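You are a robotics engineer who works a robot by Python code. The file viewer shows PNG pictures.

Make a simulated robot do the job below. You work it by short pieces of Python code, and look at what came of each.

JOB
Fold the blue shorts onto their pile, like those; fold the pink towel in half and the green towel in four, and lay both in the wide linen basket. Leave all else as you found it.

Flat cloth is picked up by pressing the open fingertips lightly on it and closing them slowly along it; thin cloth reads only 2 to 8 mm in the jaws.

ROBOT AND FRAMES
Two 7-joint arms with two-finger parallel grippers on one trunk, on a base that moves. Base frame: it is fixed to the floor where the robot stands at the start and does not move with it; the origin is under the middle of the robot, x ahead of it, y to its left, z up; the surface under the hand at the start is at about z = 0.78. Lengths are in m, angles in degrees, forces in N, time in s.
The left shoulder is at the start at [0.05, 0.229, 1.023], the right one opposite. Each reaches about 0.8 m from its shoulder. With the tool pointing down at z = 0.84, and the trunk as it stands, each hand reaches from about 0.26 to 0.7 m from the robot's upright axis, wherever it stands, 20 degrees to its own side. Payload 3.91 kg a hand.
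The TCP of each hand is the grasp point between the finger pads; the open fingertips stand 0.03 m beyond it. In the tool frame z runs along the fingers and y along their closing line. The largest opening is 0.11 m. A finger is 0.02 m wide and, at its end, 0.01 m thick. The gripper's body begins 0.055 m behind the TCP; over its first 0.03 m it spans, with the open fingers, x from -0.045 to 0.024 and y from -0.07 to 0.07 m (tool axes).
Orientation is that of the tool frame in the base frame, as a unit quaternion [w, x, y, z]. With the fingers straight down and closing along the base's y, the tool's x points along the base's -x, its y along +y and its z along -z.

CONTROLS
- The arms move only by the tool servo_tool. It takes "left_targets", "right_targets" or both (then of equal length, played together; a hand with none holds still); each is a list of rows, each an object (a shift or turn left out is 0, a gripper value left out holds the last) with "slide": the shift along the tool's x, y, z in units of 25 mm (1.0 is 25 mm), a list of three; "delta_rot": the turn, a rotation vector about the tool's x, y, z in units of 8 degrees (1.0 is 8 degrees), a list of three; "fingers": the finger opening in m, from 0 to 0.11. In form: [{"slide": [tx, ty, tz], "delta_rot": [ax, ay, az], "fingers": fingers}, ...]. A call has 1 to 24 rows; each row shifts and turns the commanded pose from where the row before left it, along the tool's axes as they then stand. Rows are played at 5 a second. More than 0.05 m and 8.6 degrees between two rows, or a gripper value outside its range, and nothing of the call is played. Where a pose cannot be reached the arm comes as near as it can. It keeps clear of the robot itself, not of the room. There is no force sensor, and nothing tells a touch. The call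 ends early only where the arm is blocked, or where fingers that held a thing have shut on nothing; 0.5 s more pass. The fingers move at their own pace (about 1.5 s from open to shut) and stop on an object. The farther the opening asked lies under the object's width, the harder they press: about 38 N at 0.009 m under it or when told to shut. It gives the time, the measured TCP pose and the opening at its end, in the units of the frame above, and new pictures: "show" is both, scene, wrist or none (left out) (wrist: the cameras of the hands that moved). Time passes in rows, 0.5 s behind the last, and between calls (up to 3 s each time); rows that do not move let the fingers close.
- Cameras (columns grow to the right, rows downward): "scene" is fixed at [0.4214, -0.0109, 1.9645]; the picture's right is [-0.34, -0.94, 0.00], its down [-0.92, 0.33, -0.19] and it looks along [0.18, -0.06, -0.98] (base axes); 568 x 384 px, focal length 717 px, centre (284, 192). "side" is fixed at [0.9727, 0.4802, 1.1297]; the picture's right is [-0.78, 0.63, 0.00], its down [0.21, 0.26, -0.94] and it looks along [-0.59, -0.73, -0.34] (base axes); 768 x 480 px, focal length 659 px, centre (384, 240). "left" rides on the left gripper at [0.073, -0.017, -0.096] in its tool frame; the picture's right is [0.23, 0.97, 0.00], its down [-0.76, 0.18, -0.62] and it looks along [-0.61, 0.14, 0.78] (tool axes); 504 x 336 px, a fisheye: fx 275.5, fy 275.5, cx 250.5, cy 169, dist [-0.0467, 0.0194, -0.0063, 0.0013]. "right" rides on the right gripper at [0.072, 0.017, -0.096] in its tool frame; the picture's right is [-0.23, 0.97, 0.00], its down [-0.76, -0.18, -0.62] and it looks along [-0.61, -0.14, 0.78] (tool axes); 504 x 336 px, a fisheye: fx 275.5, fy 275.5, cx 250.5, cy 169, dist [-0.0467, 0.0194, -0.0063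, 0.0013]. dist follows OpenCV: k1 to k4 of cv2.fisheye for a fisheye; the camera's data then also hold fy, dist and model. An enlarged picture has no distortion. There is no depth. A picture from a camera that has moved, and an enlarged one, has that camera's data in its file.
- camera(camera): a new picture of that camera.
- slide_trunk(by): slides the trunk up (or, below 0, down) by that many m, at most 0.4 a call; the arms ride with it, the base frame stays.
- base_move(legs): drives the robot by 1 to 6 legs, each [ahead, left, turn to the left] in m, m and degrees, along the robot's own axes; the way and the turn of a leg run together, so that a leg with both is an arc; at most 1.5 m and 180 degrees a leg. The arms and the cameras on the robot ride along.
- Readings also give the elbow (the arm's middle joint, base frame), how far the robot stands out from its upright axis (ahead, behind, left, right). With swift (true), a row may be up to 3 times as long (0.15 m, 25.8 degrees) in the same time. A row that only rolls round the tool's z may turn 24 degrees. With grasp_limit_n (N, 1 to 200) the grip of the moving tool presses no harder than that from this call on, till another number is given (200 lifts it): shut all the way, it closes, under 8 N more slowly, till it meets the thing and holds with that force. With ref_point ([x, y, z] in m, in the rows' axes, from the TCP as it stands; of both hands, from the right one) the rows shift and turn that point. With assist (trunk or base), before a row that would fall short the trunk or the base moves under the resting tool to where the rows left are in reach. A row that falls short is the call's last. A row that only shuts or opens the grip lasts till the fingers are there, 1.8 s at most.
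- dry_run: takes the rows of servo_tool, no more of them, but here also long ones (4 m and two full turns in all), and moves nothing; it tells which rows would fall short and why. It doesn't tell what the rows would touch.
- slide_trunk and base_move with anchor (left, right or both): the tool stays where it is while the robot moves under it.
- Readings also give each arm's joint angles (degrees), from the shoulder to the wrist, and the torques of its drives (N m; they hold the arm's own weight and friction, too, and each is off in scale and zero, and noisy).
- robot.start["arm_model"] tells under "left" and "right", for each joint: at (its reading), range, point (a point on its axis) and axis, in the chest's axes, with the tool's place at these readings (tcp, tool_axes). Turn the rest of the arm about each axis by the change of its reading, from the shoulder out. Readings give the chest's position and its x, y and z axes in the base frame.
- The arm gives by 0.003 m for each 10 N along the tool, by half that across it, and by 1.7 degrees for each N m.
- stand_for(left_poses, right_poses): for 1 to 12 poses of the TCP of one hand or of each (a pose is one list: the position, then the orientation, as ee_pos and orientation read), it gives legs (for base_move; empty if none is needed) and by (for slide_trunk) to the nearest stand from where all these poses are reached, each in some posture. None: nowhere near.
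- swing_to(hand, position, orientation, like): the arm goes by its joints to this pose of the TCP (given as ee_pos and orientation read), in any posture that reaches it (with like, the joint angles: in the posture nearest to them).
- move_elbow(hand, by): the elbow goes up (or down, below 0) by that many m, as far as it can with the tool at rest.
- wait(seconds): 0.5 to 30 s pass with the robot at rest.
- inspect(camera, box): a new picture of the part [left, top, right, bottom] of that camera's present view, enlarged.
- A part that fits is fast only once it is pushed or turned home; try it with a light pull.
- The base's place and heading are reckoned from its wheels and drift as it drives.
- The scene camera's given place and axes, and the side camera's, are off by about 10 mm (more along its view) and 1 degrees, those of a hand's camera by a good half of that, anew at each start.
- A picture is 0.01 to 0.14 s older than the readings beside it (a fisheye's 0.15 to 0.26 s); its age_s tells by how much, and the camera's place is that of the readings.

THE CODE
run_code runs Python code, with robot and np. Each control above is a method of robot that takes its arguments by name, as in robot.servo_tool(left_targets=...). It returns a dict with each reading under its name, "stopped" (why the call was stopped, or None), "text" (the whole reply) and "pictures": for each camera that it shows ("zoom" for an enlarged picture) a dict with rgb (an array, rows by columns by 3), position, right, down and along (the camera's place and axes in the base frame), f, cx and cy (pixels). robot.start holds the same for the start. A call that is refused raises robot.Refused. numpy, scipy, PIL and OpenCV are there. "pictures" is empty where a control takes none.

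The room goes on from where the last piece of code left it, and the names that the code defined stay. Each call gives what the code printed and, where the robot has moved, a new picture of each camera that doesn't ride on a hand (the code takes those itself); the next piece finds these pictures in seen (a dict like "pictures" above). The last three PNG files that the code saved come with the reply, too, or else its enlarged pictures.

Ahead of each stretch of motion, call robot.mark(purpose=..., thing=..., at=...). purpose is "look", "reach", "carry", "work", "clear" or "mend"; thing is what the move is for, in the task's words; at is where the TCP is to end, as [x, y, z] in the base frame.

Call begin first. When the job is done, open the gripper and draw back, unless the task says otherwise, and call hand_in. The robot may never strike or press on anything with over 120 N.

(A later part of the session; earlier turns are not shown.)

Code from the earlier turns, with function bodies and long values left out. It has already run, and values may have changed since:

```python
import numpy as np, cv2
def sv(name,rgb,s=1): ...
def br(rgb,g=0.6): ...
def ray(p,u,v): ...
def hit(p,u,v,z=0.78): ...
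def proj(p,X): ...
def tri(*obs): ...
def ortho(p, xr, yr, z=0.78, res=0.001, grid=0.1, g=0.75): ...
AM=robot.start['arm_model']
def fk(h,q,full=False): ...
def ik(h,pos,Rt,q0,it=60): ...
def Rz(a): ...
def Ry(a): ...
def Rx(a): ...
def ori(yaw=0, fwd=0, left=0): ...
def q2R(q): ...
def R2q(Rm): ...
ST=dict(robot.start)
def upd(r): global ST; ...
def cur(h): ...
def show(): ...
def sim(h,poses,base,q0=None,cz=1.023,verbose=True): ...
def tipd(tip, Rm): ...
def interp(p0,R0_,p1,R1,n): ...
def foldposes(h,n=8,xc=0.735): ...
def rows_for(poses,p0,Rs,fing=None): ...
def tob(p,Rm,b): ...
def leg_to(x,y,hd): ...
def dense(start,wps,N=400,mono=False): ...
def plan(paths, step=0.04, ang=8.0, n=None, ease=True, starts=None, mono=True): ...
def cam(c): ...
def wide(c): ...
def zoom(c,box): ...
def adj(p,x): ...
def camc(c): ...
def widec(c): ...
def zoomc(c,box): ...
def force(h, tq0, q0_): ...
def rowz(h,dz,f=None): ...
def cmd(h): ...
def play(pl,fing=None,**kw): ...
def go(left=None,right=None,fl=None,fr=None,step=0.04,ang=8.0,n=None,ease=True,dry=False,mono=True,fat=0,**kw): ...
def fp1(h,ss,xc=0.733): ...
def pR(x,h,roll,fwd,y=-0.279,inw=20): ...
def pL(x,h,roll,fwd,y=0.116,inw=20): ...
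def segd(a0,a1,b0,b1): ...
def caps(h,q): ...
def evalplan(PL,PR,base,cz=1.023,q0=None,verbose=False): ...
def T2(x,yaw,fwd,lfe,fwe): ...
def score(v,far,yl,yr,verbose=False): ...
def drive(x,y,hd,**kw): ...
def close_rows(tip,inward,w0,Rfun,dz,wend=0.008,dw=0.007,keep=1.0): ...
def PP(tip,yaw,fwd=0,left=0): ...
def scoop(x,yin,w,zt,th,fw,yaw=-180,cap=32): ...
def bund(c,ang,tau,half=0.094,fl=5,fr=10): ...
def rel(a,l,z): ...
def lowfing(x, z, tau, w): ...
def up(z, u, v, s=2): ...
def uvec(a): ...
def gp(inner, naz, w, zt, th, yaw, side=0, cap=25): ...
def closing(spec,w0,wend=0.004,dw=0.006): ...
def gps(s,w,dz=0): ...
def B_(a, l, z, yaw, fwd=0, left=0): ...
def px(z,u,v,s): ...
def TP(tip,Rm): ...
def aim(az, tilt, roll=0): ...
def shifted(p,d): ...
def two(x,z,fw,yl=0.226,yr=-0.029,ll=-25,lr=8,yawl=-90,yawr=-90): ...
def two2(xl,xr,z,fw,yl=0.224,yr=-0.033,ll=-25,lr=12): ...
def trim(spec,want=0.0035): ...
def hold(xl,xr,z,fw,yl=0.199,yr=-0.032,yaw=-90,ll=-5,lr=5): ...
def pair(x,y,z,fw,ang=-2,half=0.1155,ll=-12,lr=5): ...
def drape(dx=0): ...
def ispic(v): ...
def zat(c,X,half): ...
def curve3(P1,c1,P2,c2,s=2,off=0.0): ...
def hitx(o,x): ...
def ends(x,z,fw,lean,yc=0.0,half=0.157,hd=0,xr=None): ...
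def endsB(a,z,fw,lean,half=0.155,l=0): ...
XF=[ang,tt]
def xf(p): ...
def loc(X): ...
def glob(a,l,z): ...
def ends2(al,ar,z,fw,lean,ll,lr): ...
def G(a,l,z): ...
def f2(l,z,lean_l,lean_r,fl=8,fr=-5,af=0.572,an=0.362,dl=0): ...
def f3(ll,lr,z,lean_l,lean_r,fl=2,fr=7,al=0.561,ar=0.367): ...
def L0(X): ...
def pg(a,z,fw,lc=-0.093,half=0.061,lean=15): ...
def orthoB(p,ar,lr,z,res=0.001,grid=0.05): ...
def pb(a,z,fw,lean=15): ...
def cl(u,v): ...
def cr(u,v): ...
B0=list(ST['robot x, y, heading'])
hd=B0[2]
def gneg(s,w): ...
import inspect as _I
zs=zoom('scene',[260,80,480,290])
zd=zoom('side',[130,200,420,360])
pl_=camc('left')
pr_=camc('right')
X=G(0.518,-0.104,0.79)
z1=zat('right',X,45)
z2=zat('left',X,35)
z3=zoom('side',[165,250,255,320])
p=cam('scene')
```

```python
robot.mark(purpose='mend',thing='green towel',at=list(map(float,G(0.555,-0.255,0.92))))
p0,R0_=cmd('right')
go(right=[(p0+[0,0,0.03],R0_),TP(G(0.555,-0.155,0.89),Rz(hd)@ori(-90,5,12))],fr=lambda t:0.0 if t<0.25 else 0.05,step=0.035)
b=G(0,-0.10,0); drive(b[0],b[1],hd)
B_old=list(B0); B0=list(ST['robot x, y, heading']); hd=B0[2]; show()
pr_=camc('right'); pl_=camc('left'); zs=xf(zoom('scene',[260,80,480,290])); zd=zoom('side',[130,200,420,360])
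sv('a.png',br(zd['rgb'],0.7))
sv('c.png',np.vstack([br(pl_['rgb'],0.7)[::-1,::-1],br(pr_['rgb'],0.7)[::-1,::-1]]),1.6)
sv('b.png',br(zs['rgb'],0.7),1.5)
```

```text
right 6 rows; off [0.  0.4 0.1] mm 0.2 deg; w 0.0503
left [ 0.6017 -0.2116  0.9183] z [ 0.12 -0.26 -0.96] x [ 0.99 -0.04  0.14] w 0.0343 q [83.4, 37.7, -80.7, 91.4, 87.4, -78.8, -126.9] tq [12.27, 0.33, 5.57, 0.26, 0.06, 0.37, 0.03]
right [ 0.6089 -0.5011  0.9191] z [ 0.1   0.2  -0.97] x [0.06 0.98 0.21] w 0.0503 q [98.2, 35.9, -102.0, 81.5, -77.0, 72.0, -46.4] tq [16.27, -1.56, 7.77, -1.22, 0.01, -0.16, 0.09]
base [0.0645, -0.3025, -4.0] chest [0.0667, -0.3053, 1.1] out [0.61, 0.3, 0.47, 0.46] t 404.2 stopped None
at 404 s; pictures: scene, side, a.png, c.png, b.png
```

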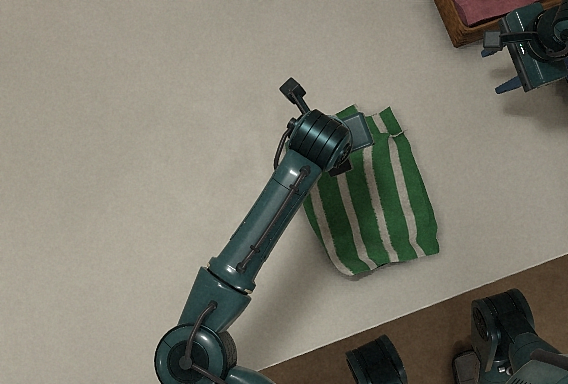

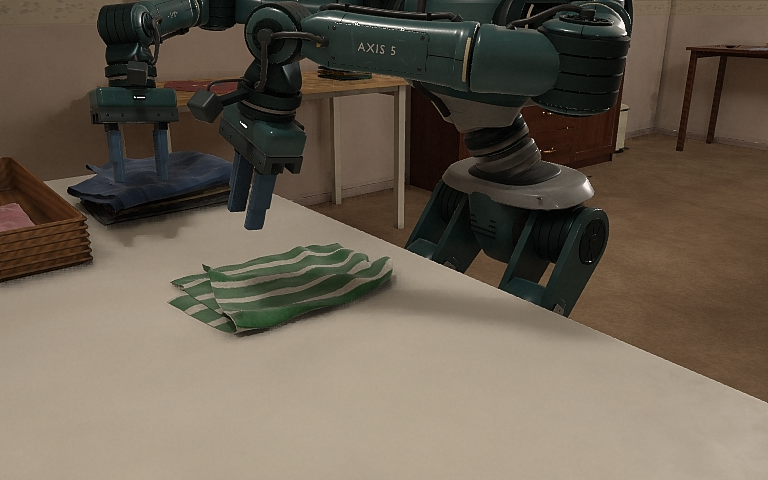

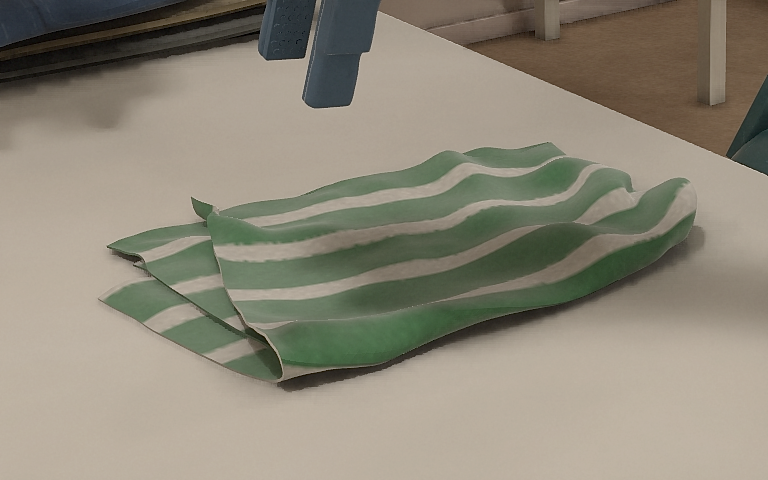

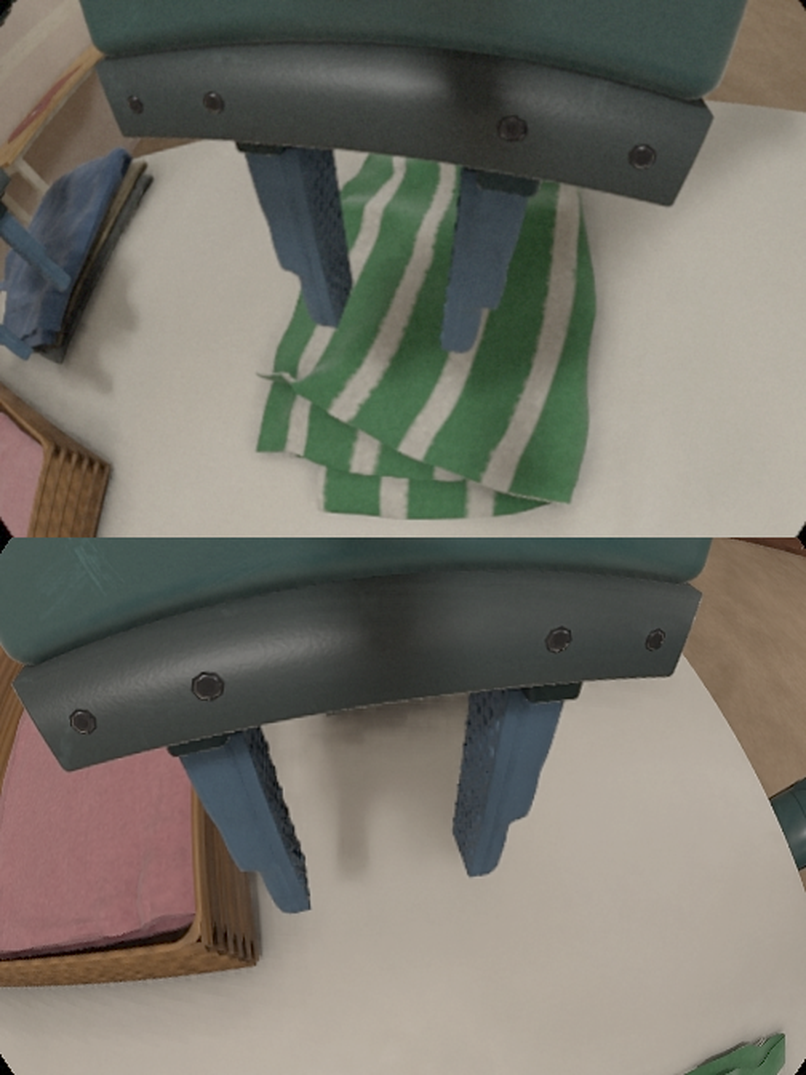

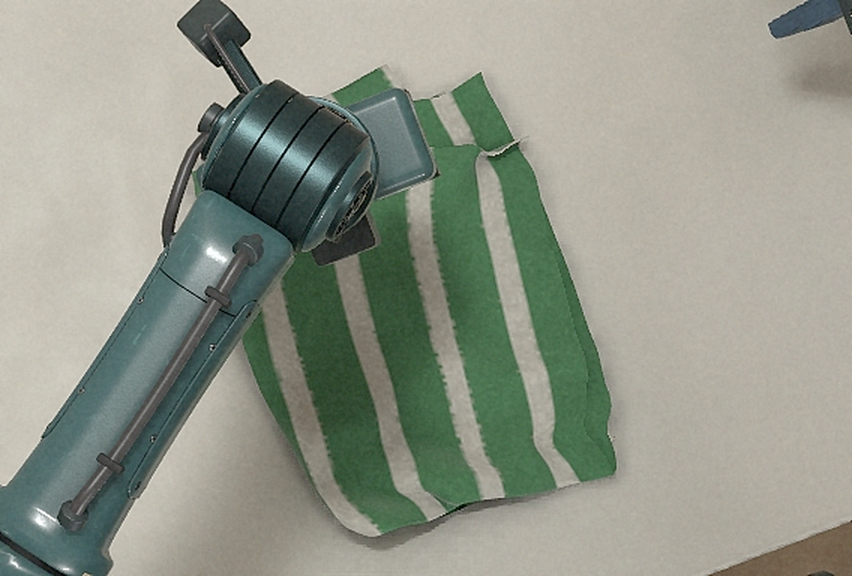

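```python
X=G(0.55,0.0,0.79)
z2=zat('left',X,70); z3=zoom('side',[160,245,260,320]); z4=xf(zoom('scene',[345,95,425,155]))
sv('a.png',br(z2['rgb'],0.6)[::-1,::-1],2); sv('b.png',br(z3['rgb'],0.6)); sv('c.png',br(z4['rgb'],0.6),1.5)
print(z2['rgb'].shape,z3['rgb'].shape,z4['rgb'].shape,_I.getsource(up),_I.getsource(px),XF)
```

```text
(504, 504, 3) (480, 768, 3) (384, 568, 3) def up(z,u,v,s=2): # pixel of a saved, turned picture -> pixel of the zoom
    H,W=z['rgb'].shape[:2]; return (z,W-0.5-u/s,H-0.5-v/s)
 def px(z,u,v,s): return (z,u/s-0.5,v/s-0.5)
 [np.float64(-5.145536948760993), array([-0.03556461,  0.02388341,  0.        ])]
at 404 s; pictures: a.png, b.png, c.png
```

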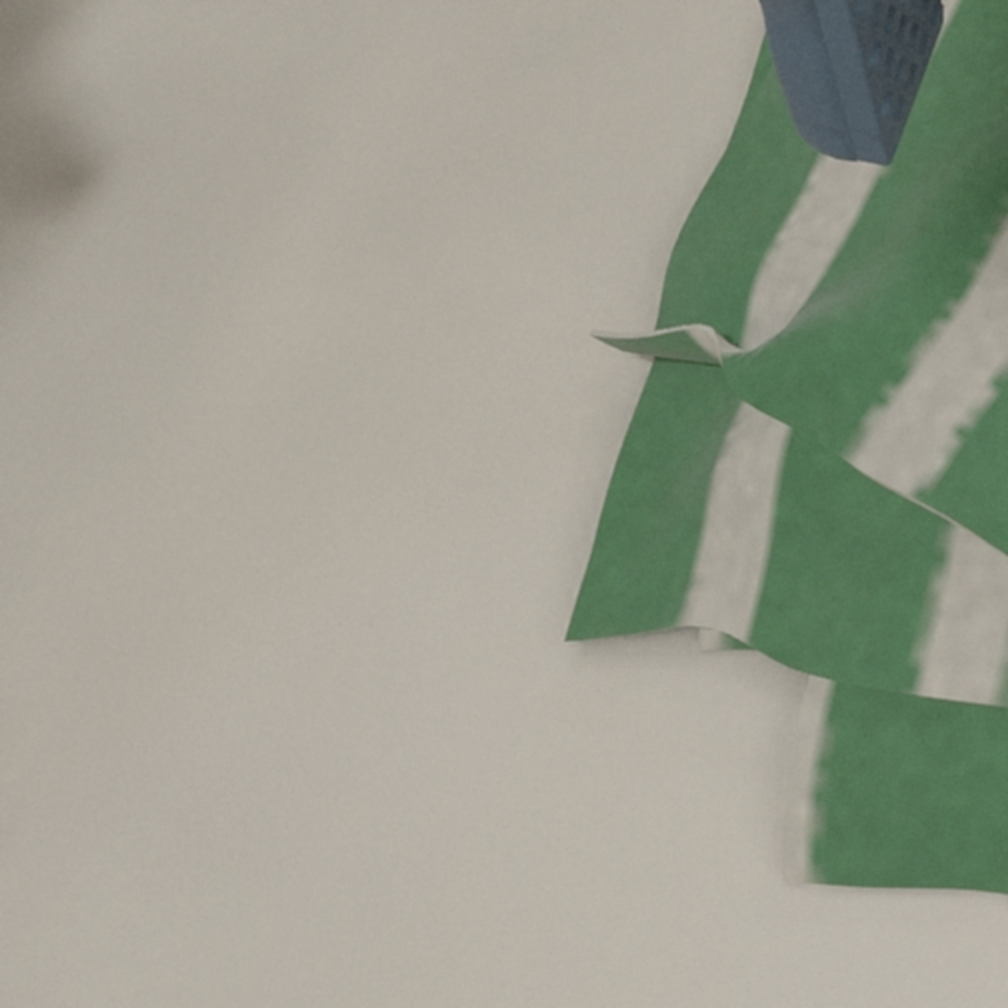

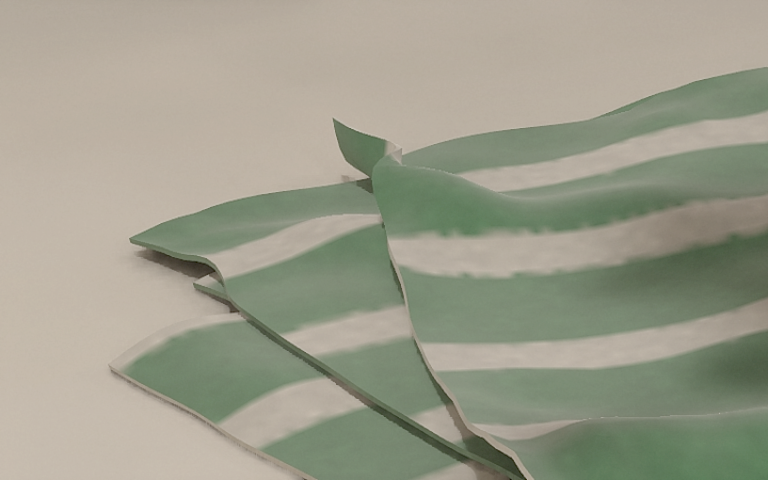

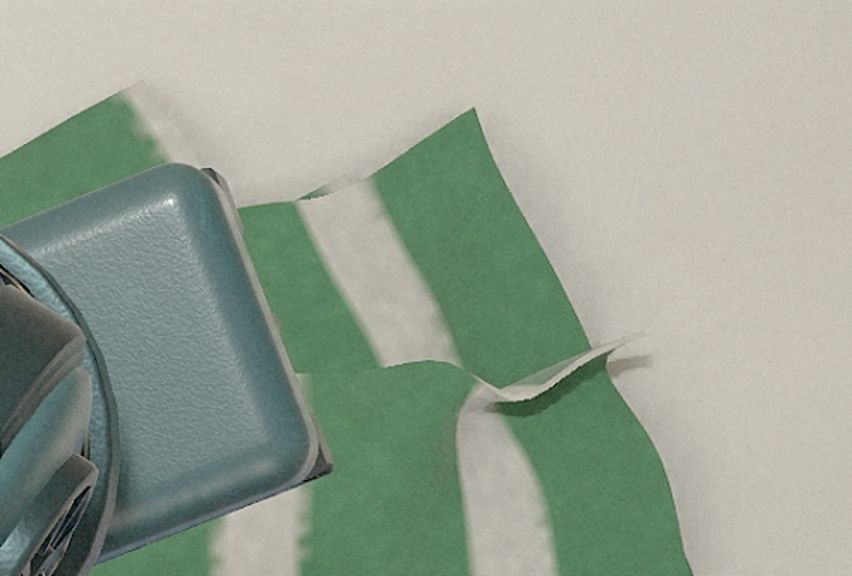

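```python
z3x=xf(z3)
P={'A2':((590,333),(333,118),(648,332)),'A1':((566,640),(130,240),(475,107)),'B1':((701,649),(194,284),(352,174)),'B2':((788,884),(110,366),(140,80)),'A2root':((655,358),(362,176),(606,368))}
for k,(a,b,c) in P.items():
    X,r=tri(px(z3x,*b,1),px(z4,*c,1.5))
    print(k,'fixed',L0(X),r,'left at that z',L0(hit(*up(z2,*a,2),z=X[2])),'left at .784',L0(hit(*up(z2,*a,2),z=0.784)))
print('flap inner end',L0(hit(*up(z2,712,328,2),z=0.80)),L0(hit(*up(z2,720,364,2),z=0.787)))
```

```text
A2 fixed [ 0.526  -0.0073  0.808 ] [0.0088 0.0088] left at that z [0.5422 0.0055 0.808 ] left at .784 [ 0.5363 -0.0142  0.784 ]
A1 fixed [0.5761 0.0027 0.7978] [0.0095 0.0095] left at that z [0.5882 0.0156 0.7978] left at .784 [0.5879 0.0055 0.784 ]
B1 fixed [0.5733 0.0271 0.7955] [0.0092 0.0092] left at that z [0.5851 0.0387 0.7955] left at .784 [0.5847 0.0316 0.784 ]
B2 fixed [0.6024 0.0557 0.7968] [0.0092 0.0092] left at that z [0.6113 0.0651 0.7968] left at .784 [0.6124 0.0587 0.784 ]
A2root fixed [ 5.244e-01 -6.000e-04  7.967e-01] [0.0093 0.0093] left at that z [0.5421 0.0118 0.7967] left at .784 [0.5392 0.0023 0.784 ]
flap inner end [0.5364 0.0234 0.8   ] [0.5393 0.0186 0.787 ]
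at 404 s; pictures: none, as the robot has not moved
```

```python
SL=dict(inner=G(0.558,0.012,0)[:2],naz=hd,zt=0.7765,th=0,yaw=-90+hd,side=0,cap=10)
W=[TP(G(0.565,0.045,0.865),Rz(hd)@ori(-115,3,-5)),gps(SL,0.046,0.035)]
print(evalplan([cmd('left')]+W+[gps(SL,0.046)],[cmd('right')]*4,B0,cz=1.10,verbose=False))
if go(left=W,dry=True):
    robot.mark(purpose='mend',thing='green towel',at=list(map(float,gps(SL,0.046)[0])))
    go(left=W,fl=0.046)
    z2=zat('left',G(0.575,0.02,0.785),75); sv('a.png',br(z2['rgb'],0.6)[::-1,::-1],2); show()
```

```text
(np.float64(0.0), np.float64(0.036), np.float64(0.217), 22)
13 rows: every row is in reach
left 13 rows; off [-0.4  0.4 -0.1] mm 0.2 deg; w 0.0462
left [ 0.6445 -0.3307  0.8414] z [-0.  0. -1.] x [ 0.07  1.   -0.  ] w 0.0462 q [80.9, 0.9, -85.9, 47.0, 80.7, -86.7, -44.3] tq [14.59, -1.02, 3.76, 0.38, -0.04, -0.2, 0.0]
right [ 0.6089 -0.5016  0.9191] z [ 0.1   0.2  -0.97] x [0.06 0.98 0.21] w 0.0503 q [98.2, 35.9, -102.0, 81.5, -77.0, 72.0, -46.4] tq [15.96, -0.77, 7.99, -1.35, 0.09, -0.26, 0.06]
base [0.0645, -0.3028, -4.0] chest [0.0667, -0.3058, 1.0998] out [0.63, 0.3, 0.3, 0.46] t 407.2 stopped None
at 407 s; pictures: scene, side, a.png
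```

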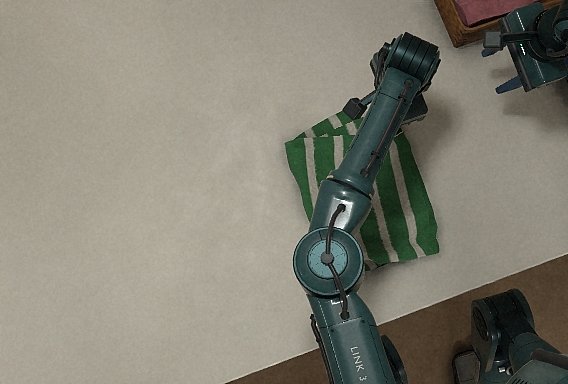

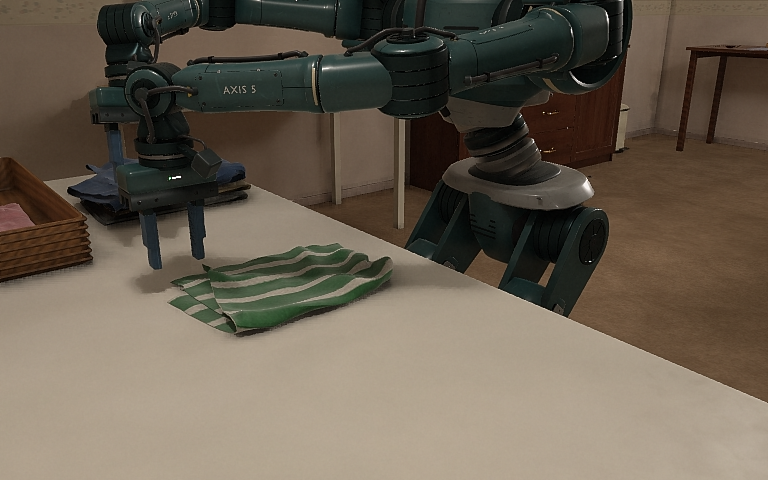

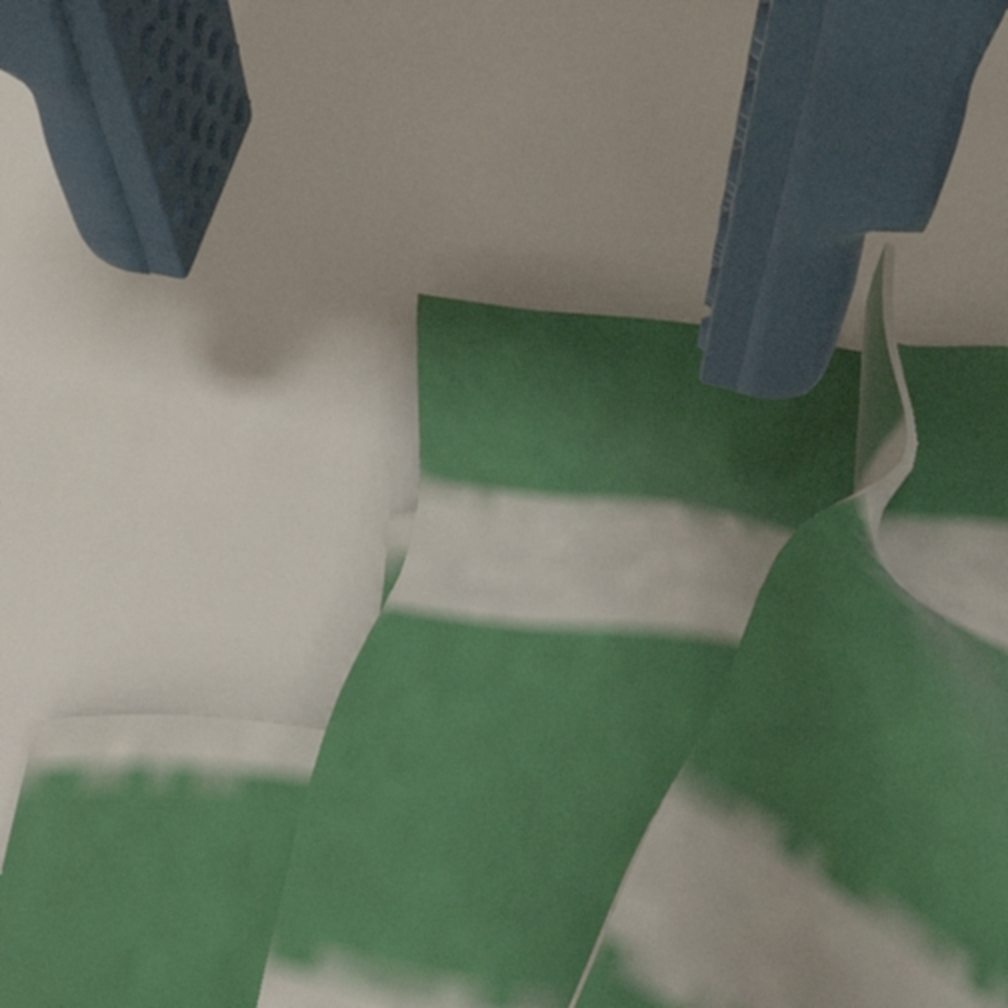

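```python
for k,uv in dict(A1=(418,295),A1r=(700,324),B1=(390,512),B2=(38,720),flap=(860,350)).items():
    print(k,[L0(hit(*up(z2,*uv,2),z=z)) for z in (0.779,0.784)])
print('tips',L0(hit(*up(z2,186,277,2),z=0.8114)),L0(hit(*up(z2,701,381,2),z=0.8114)))
```

```text
A1 [array([0.5888, 0.0009, 0.779 ]), array([0.5879, 0.0037, 0.784 ])]
A1r [array([ 0.5573, -0.0024,  0.779 ]), array([5.574e-01, 5.000e-04, 7.840e-01])]
B1 [array([0.5852, 0.0262, 0.779 ]), array([0.5844, 0.0282, 0.784 ])]
B2 [array([0.6123, 0.0534, 0.779 ]), array([0.6106, 0.0545, 0.784 ])]
flap [array([ 0.5397, -0.003 ,  0.779 ]), array([ 5.403e-01, -1.000e-04,  7.840e-01])]
tips [0.6036 0.0217 0.8114] [0.5569 0.0218 0.8114]
at 407 s; pictures: none, as the robot has not moved
```

```python
SL['inner']=G(0.559,0.0105,0)[:2]
go(left=[gps(SL,0.046)],step=0.015)
S={'left':SL}; trim(S,0.004)
print(cur('left')[0]-cmd('left')[0])
z2=zat('left',G(0.575,0.02,0.785),85); sv('a.png',br(z2['rgb'],0.6)[::-1,::-1],1.5)
```

```text
left 4 rows; off [-0.2 -0.2  3.3] mm 0.2 deg; w 0.0462
left pressed 0.0033 zt 0.7758
[-0.00021472 -0.00017615  0.0033    ]
at 408 s; pictures: scene, side, a.png
```

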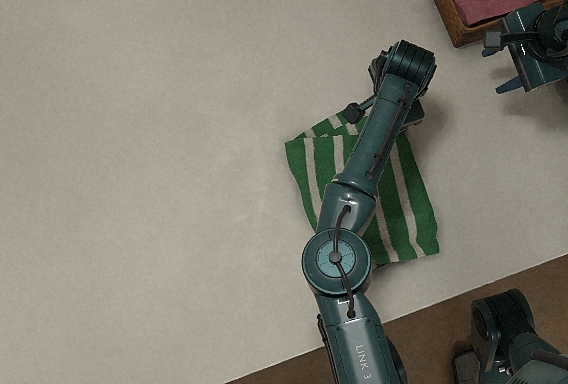

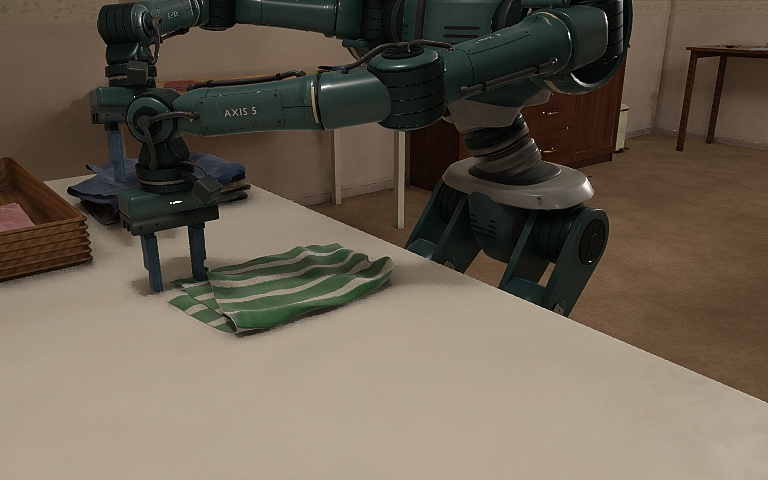

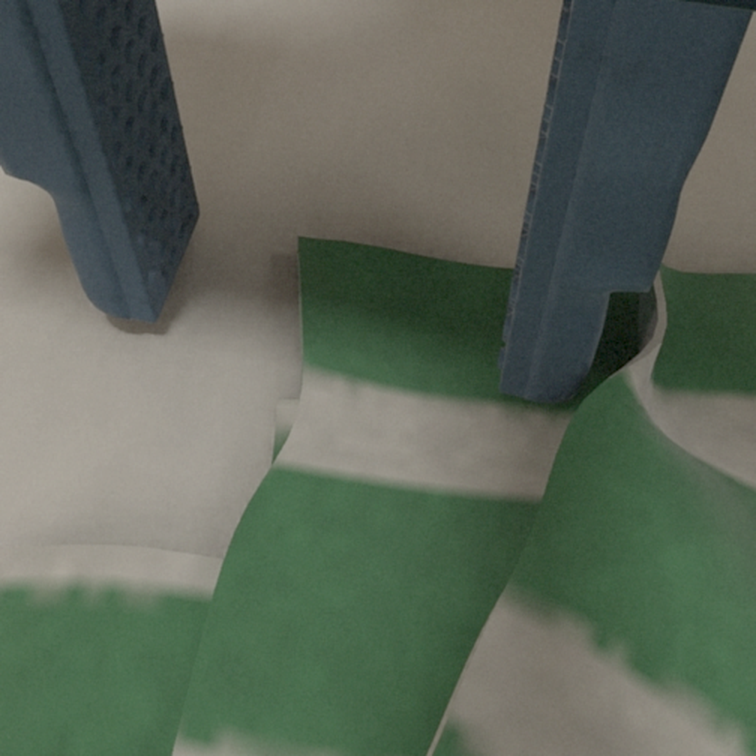

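```python
SL['zt']=0.7755
closing({'left':SL},0.046)
z2=zat('left',G(0.565,0.02,0.79),70); sv('a.png',br(z2['rgb'],0.6)[::-1,::-1],1.5); sv('b.png',br(zoom('side',[150,240,260,330])['rgb'],0.6))
```

```text
left 9 rows; off [ 0.7 -1.2  4.3] mm 0.4 deg; w 0.0022
at 410 s; pictures: scene, side, a.png, b.png
```

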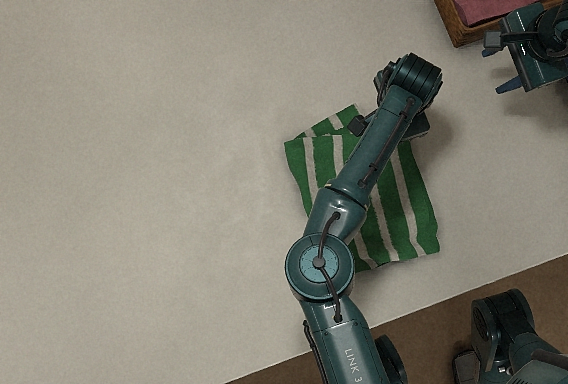

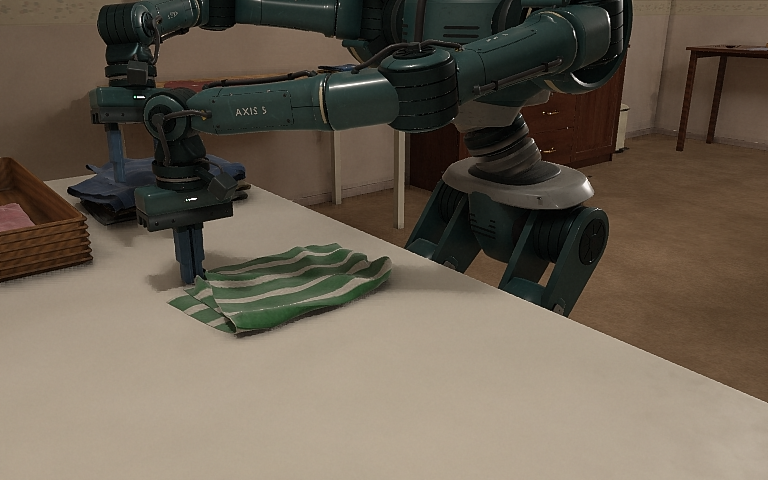

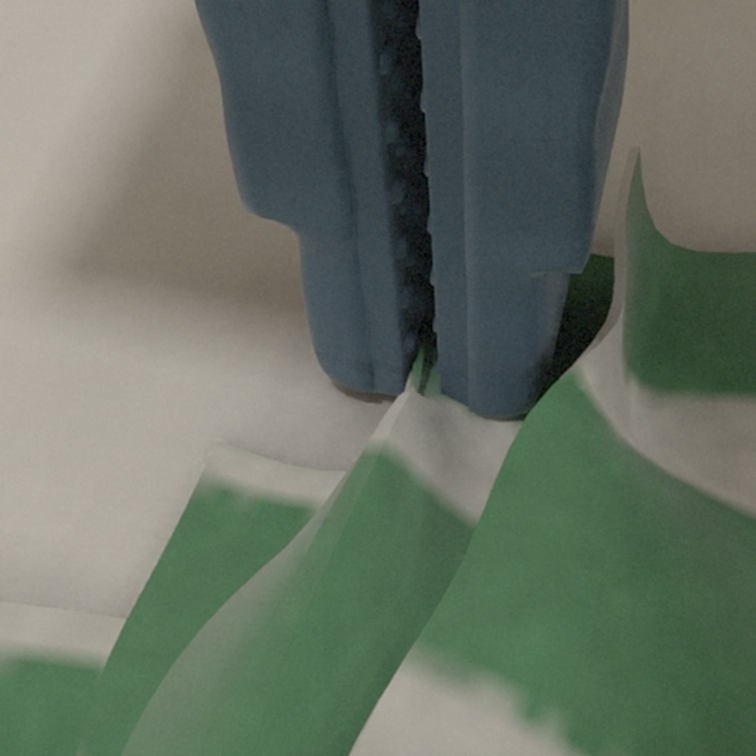

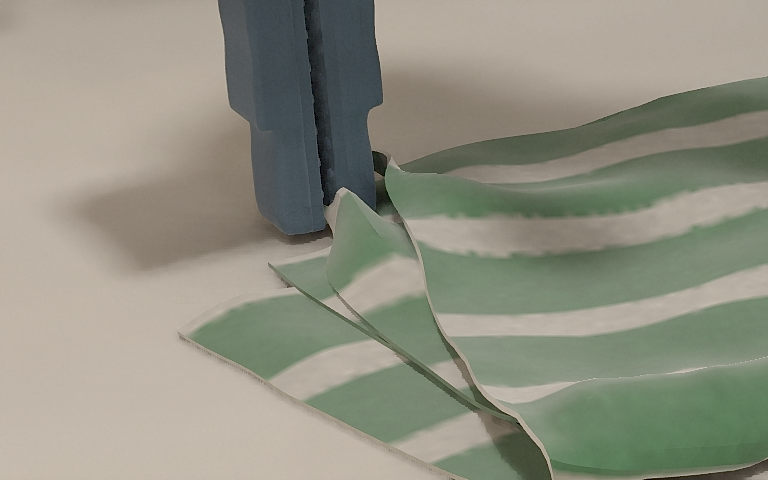

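```python
SR=dict(inner=G(0.556,0.030,0)[:2],naz=hd,zt=0.780,th=0,yaw=-90+hd,side=0,cap=10)
WL=[TP(G(0.556,0.035,0.85),Rz(hd)@ori(-90,0,0)),TP(G(0.55,0.13,0.915),Rz(hd)@ori(-90,3,0)),TP(G(0.545,0.20,0.925),Rz(hd)@ori(-90,5,-5)),TP(G(0.545,0.235,0.915),Rz(hd)@ori(-90,5,-8))]
r0=cmd('right')
WR=[TP(G(0.556,-0.15,0.888),Rz(hd)@ori(-90,5,12)),TP(G(0.563,-0.09,0.875),Rz(hd)@ori(-90,3,8)),TP(G(0.574,-0.005,0.845),Rz(hd)@ori(-90,1,3)),gps(SR,0.046,0.04)]
print(evalplan([cmd('left')]+WL,[r0]+WR,B0,cz=1.10))
if go(left=WL,right=WR,dry=True):
    robot.mark(purpose='mend',thing='green towel',at=list(map(float,WL[-1][0])))
    go(left=WL,right=WR,fr=0.046,step=0.03)
    z2=zat('right',G(0.575,0.04,0.785),80); sv('a.png',br(z2['rgb'],0.6)[::-1,::-1],2); sv('b.png',br(zoom('side',[130,160,420,360])['rgb'],0.7)); show()
```

```text
(np.float64(0.0), np.float64(0.041), np.float64(0.203), 15)
10 rows: every row is in reach
left 13 rows; off [-0.1 -0.4  0.3] mm 0.3 deg; w 0.0022
right 13 rows; off [0.3 0.7 0.1] mm 0.2 deg; w 0.0462
left [ 0.6222 -0.1021  0.9449] z [ 0.08 -0.14 -0.99] x [ 0.08  0.99 -0.14] w 0.0022 q [85.9, 45.4, -77.9, 85.0, 89.1, -89.9, -51.2] tq [12.49, -0.15, 5.4, 0.23, 0.01, 0.02, 0.07]
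right [ 0.6445 -0.3123  0.8501] z [-0.  0. -1.] x [0.07 1.   0.  ] w 0.0462 q [88.7, -8.4, -104.9, 37.2, -78.8, 80.2, -44.9] tq [18.13, -0.12, 4.75, -1.54, -0.1, -0.11, 0.13]
base [0.0645, -0.3028, -4.0] chest [0.0668, -0.3059, 1.0999] out [0.63, 0.3, 0.5, 0.3] t 413.2 stopped None
at 413 s; pictures: scene, side, a.png, b.png
```

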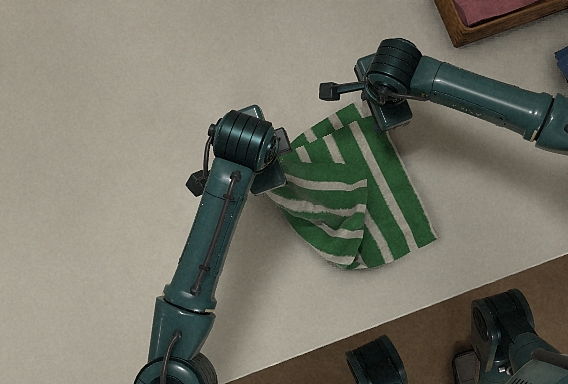

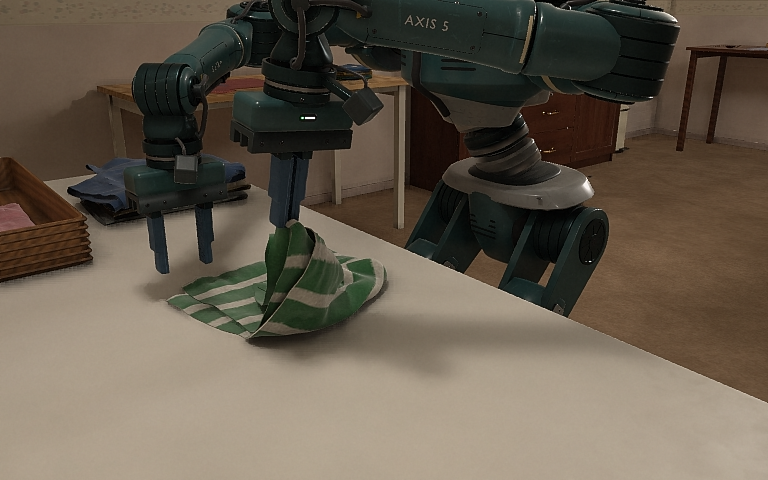

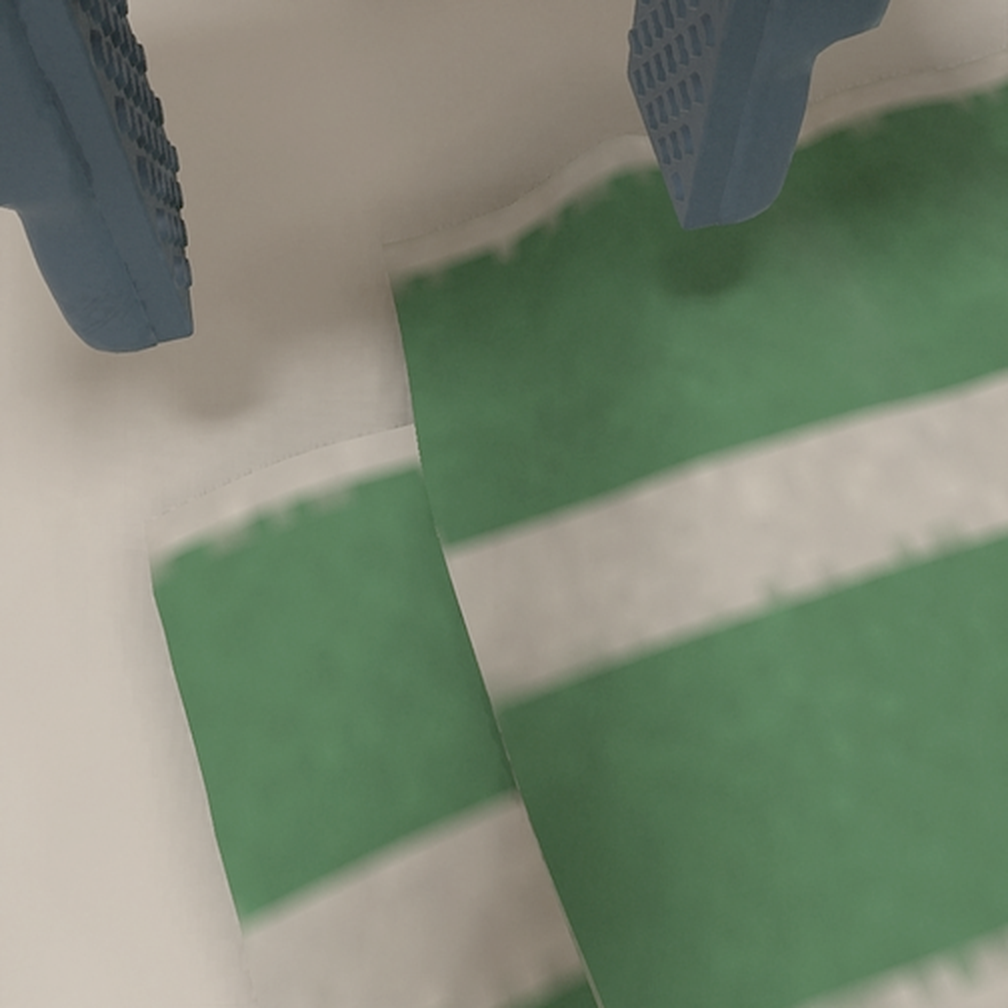

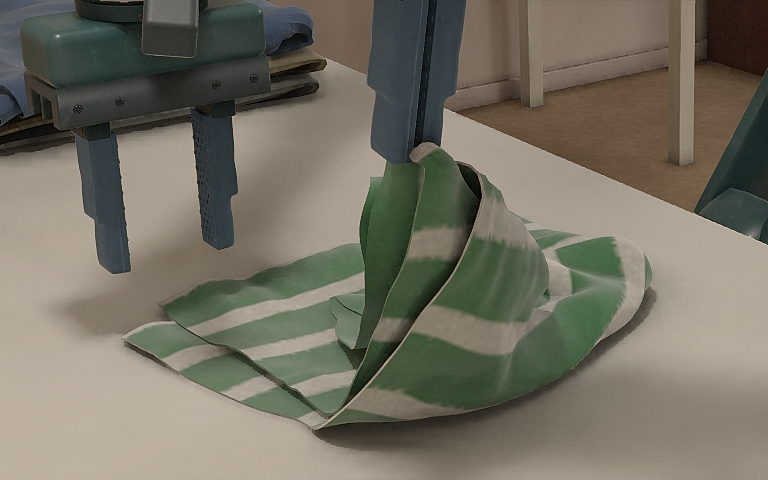

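```python
for k,uv in dict(B1=(384,243),B1e=(640,135),B1e2=(1000,58),B2=(148,516),B2e=(412,425),B1far=(412,425)).items():
    print(k,[L0(hit(*up(z2,*uv,2),z=z)) for z in (0.782,0.787)])
print('tips',L0(hit(*up(z2,193,335,2),z=0.82)),L0(hit(*up(z2,683,229,2),z=0.82)))
show()
```

```text
B1 [array([0.5836, 0.012 , 0.782 ]), array([0.5837, 0.0147, 0.787 ])]
B1e [array([0.5474, 0.0037, 0.782 ]), array([0.5487, 0.0067, 0.787 ])]
B1e2 [array([0.4951, 0.0028, 0.782 ]), array([0.498 , 0.0058, 0.787 ])]
B2 [array([0.6153, 0.0396, 0.782 ]), array([0.6145, 0.0415, 0.787 ])]
B2e [array([0.5846, 0.036 , 0.782 ]), array([0.5847, 0.038 , 0.787 ])]
B1far [array([0.5846, 0.036 , 0.782 ]), array([0.5847, 0.038 , 0.787 ])]
tips [0.6039 0.0382 0.82  ] [0.5563 0.0378 0.82  ]
left [ 0.6222 -0.1021  0.9449] z [ 0.08 -0.14 -0.99] x [ 0.08  0.99 -0.14] w 0.0022 q [85.9, 45.4, -77.9, 85.0, 89.1, -89.9, -51.2] tq [12.49, -0.15, 5.4, 0.23, 0.01, 0.02, 0.07]
right [ 0.6445 -0.3123  0.8501] z [-0.  0. -1.] x [0.07 1.   0.  ] w 0.0462 q [88.7, -8.4, -104.9, 37.2, -78.8, 80.2, -44.9] tq [18.13, -0.12, 4.75, -1.54, -0.1, -0.11, 0.13]
base [0.0645, -0.3028, -4.0] chest [0.0668, -0.3059, 1.0999] out [0.63, 0.3, 0.5, 0.3] t 413.2 stopped None
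at 413 s; pictures: none, as the robot has not moved
```

```python
SR['inner']=G(0.554,0.021,0)[:2]; SR['zt']=0.7795
W=[gps(SR,0.046,0.012),gps(SR,0.046)]
if go(right=W,dry=True):
    robot.mark(purpose='mend',thing='green towel',at=list(map(float,W[-1][0])))
    go(right=W,step=0.015)
    trim({'right':SR},0.0043)
    z2=zat('right',G(0.575,0.03,0.785),85); sv('a.png',br(z2['rgb'],0.6)[::-1,::-1],1.5)
```

```text
3 rows: every row is in reach
right 5 rows; off [ 0.2 -0.4  6.3] mm 0.5 deg; w 0.0465
right pressed 0.0063 zt 0.7815
at 415 s; pictures: scene, side, a.png
```

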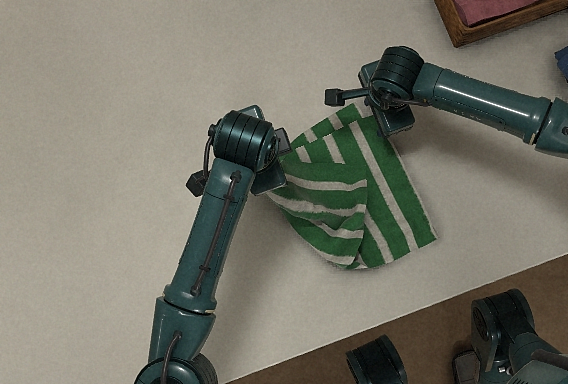

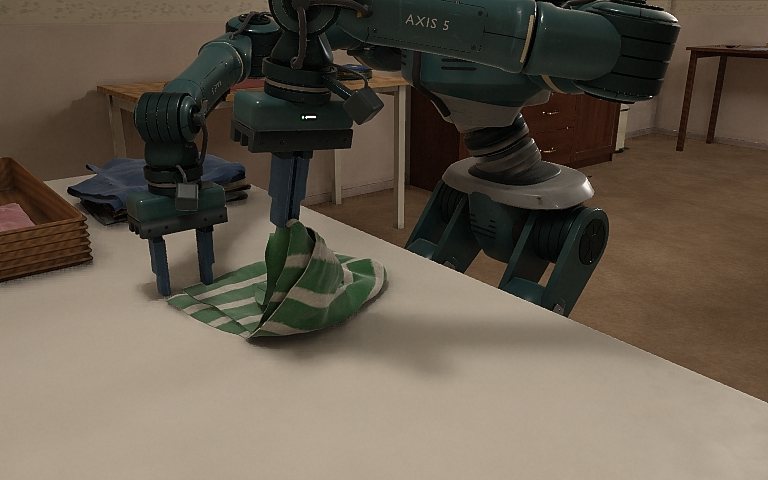

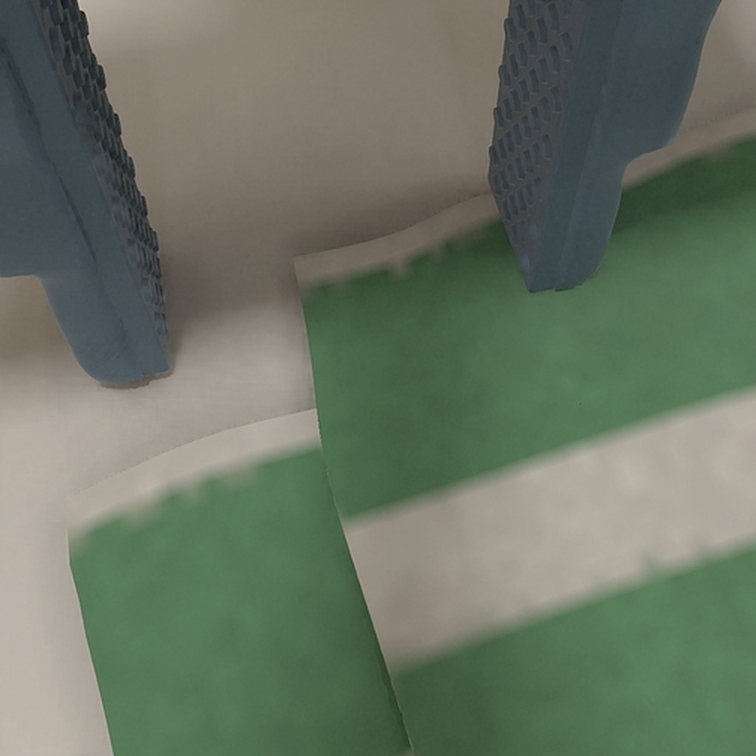

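```python
SR['zt']=0.7812; SR['th']=0.0004; SR['cap']=3
closing({'right':SR},0.046)
z2=zat('right',G(0.565,0.03,0.79),70); sv('a.png',br(z2['rgb'],0.6)[::-1,::-1],1.5); sv('b.png',br(zoom('side',[150,240,260,330])['rgb'],0.6))
```

```text
right 9 rows; off [1.  0.4 4.4] mm 0.2 deg; w 0.0022
at 417 s; pictures: scene, side, a.png, b.png
```

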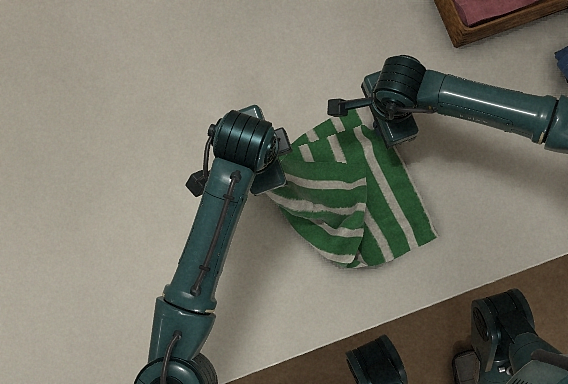

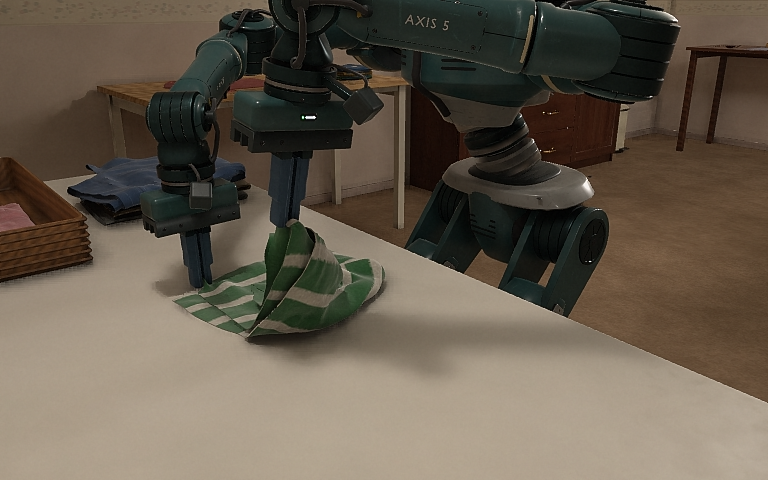

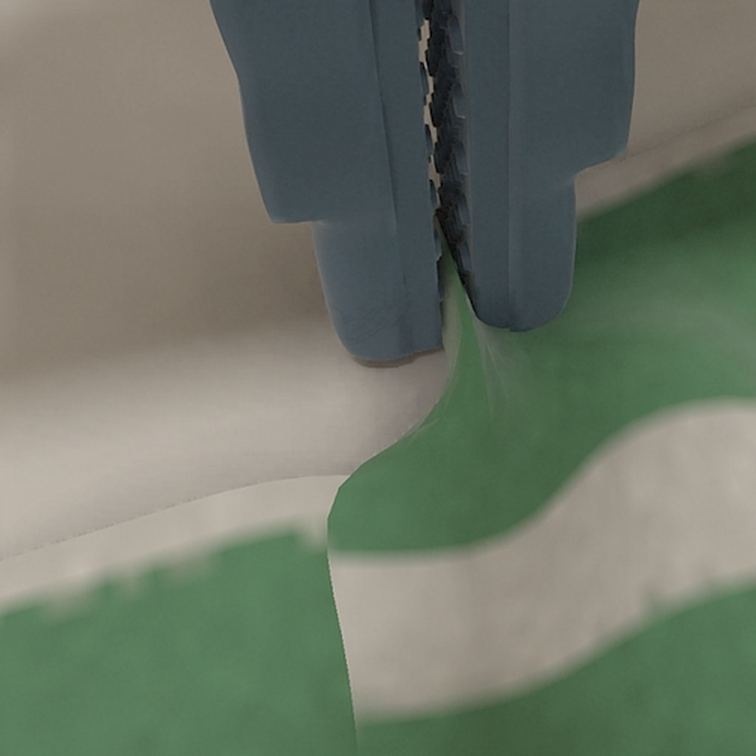

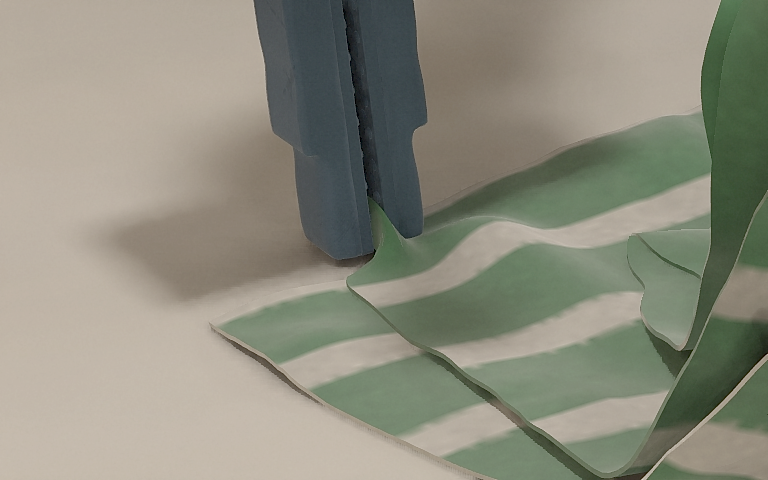

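```python
def zf(a,z,fw,lean,half=0.160,lc=0.012,yl=-200,dal=0):
    return TP(G(a+dal,lc+half,z),Rz(hd)@ori(yl,fw,-lean)),TP(G(a,lc-half,z),Rz(hd)@ori(-90,fw,lean))
lift=[(TP(G(0.55,0.235,0.935),Rz(hd)@ori(-110,6,-8)),TP(G(0.555,0.01,0.85),Rz(hd)@ori(-90,2,2))),
      zf(0.56,1.0,12,12,half=0.145,lc=0.085,yl=-150),zf(0.575,1.16,25,20,half=0.158,lc=0.04,yl=-185),zf(0.59,1.33,40,25,yl=-195)]
fold=[zf(0.595,1.275,38,25,yl=-195),zf(0.47,1.15,22,30,yl=-195),zf(0.35,1.04,8,33,yl=-195),zf(0.315,1.06,5,35,yl=-195),zf(0.445,0.92,3,25,yl=-200),zf(0.565,0.80,0,15,yl=-205)]
A=[(cmd('left'),cmd('right'))]+lift+fold
print(evalplan([a for a,b in A],[b for a,b in A],B0,cz=1.10,verbose=True))
print(go(left=[a for a,b in A[1:]],right=[b for a,b in A[1:]],dry=True))
```

```text
left [ 0.622 -0.102  0.945] [ 89.  46. -83.  85.  92. -88. -51.] 0.0 0.0
right [ 0.622 -0.32   0.812] [  83.   -4. -100.   44.  -87.   80.  -41.] 0.0 0.0
left [ 0.627 -0.102  0.965] [ 92.  45. -83.  84.  93. -89. -71.] 0.0 0.0
right [ 0.618 -0.332  0.88 ] [ 90.   4. -97.  60. -87.  81. -35.] 0.0 0.0
left [ 0.633 -0.106  1.029] [  97.   46.  -80.   84.   95.  -89. -111.] 0.0 0.0
right [ 0.612 -0.407  1.029] [103.  25. -90.  80. -82.  81. -34.] 0.0 0.0
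left [ 0.64  -0.134  1.185] [ 109.   42.  -72.   78.   98.  -90. -145.] 0.0 0.0
right [ 0.617 -0.469  1.185] [115.  33. -82.  78. -79.  83. -42.] 0.0 0.0
left [ 0.647 -0.159  1.35 ] [ 123.   29.  -68.   57.   94.  -90. -159.] 0.0 0.0
right [ 0.623 -0.502  1.35 ] [127.  28. -77.  58. -79.  85. -52.] 0.0 0.0
left [ 0.653 -0.159  1.296] [ 117.   34.  -68.   67.   94.  -87. -156.] 0.0 0.0
right [ 0.629 -0.502  1.296] [122.  33. -79.  68. -79.  81. -49.] 0.0 0.0
left [ 0.536 -0.148  1.174] [ 104.   55.  -65.  103.  108.  -86. -140.] 0.0 0.0
right [ 0.511 -0.497  1.174] [114.  54. -78. 103. -69.  79. -33.] 0.0 0.0
left [ 0.423 -0.139  1.065] [  91.   72.  -64.  128.  118.  -78. -135.] 0.0 0.0
right [ 0.398 -0.491  1.065] [104.  70. -79. 129. -62.  73. -28.] 0.0 0.0
left [ 0.389 -0.136  1.084] [  91.   75.  -59.  131.  125.  -80. -133.] 0.0 0.0
right [ 0.365 -0.489  1.084] [106.  72. -75. 132. -55.  75. -26.] 0.0 0.0
left [ 0.52  -0.149  0.947] [  79.   58.  -72.  109.  100.  -78. -150.] 0.0 0.0
right [ 0.496 -0.494  0.947] [ 91.  55. -88. 110. -76.  71. -38.] 0.0 0.0
left [ 0.641 -0.163  0.829] [  75.   34.  -80.   70.   90.  -78. -170.] 0.0 1.2
right [ 0.617 -0.497  0.829] [ 82.  32. -93.  70. -81.  72. -54.] 0.0 0.0
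(np.float64(0.002), np.float64(0.098), np.float64(0.142), 2)
39 rows: every row is in reach
True
at 417 s; pictures: scene, side
```

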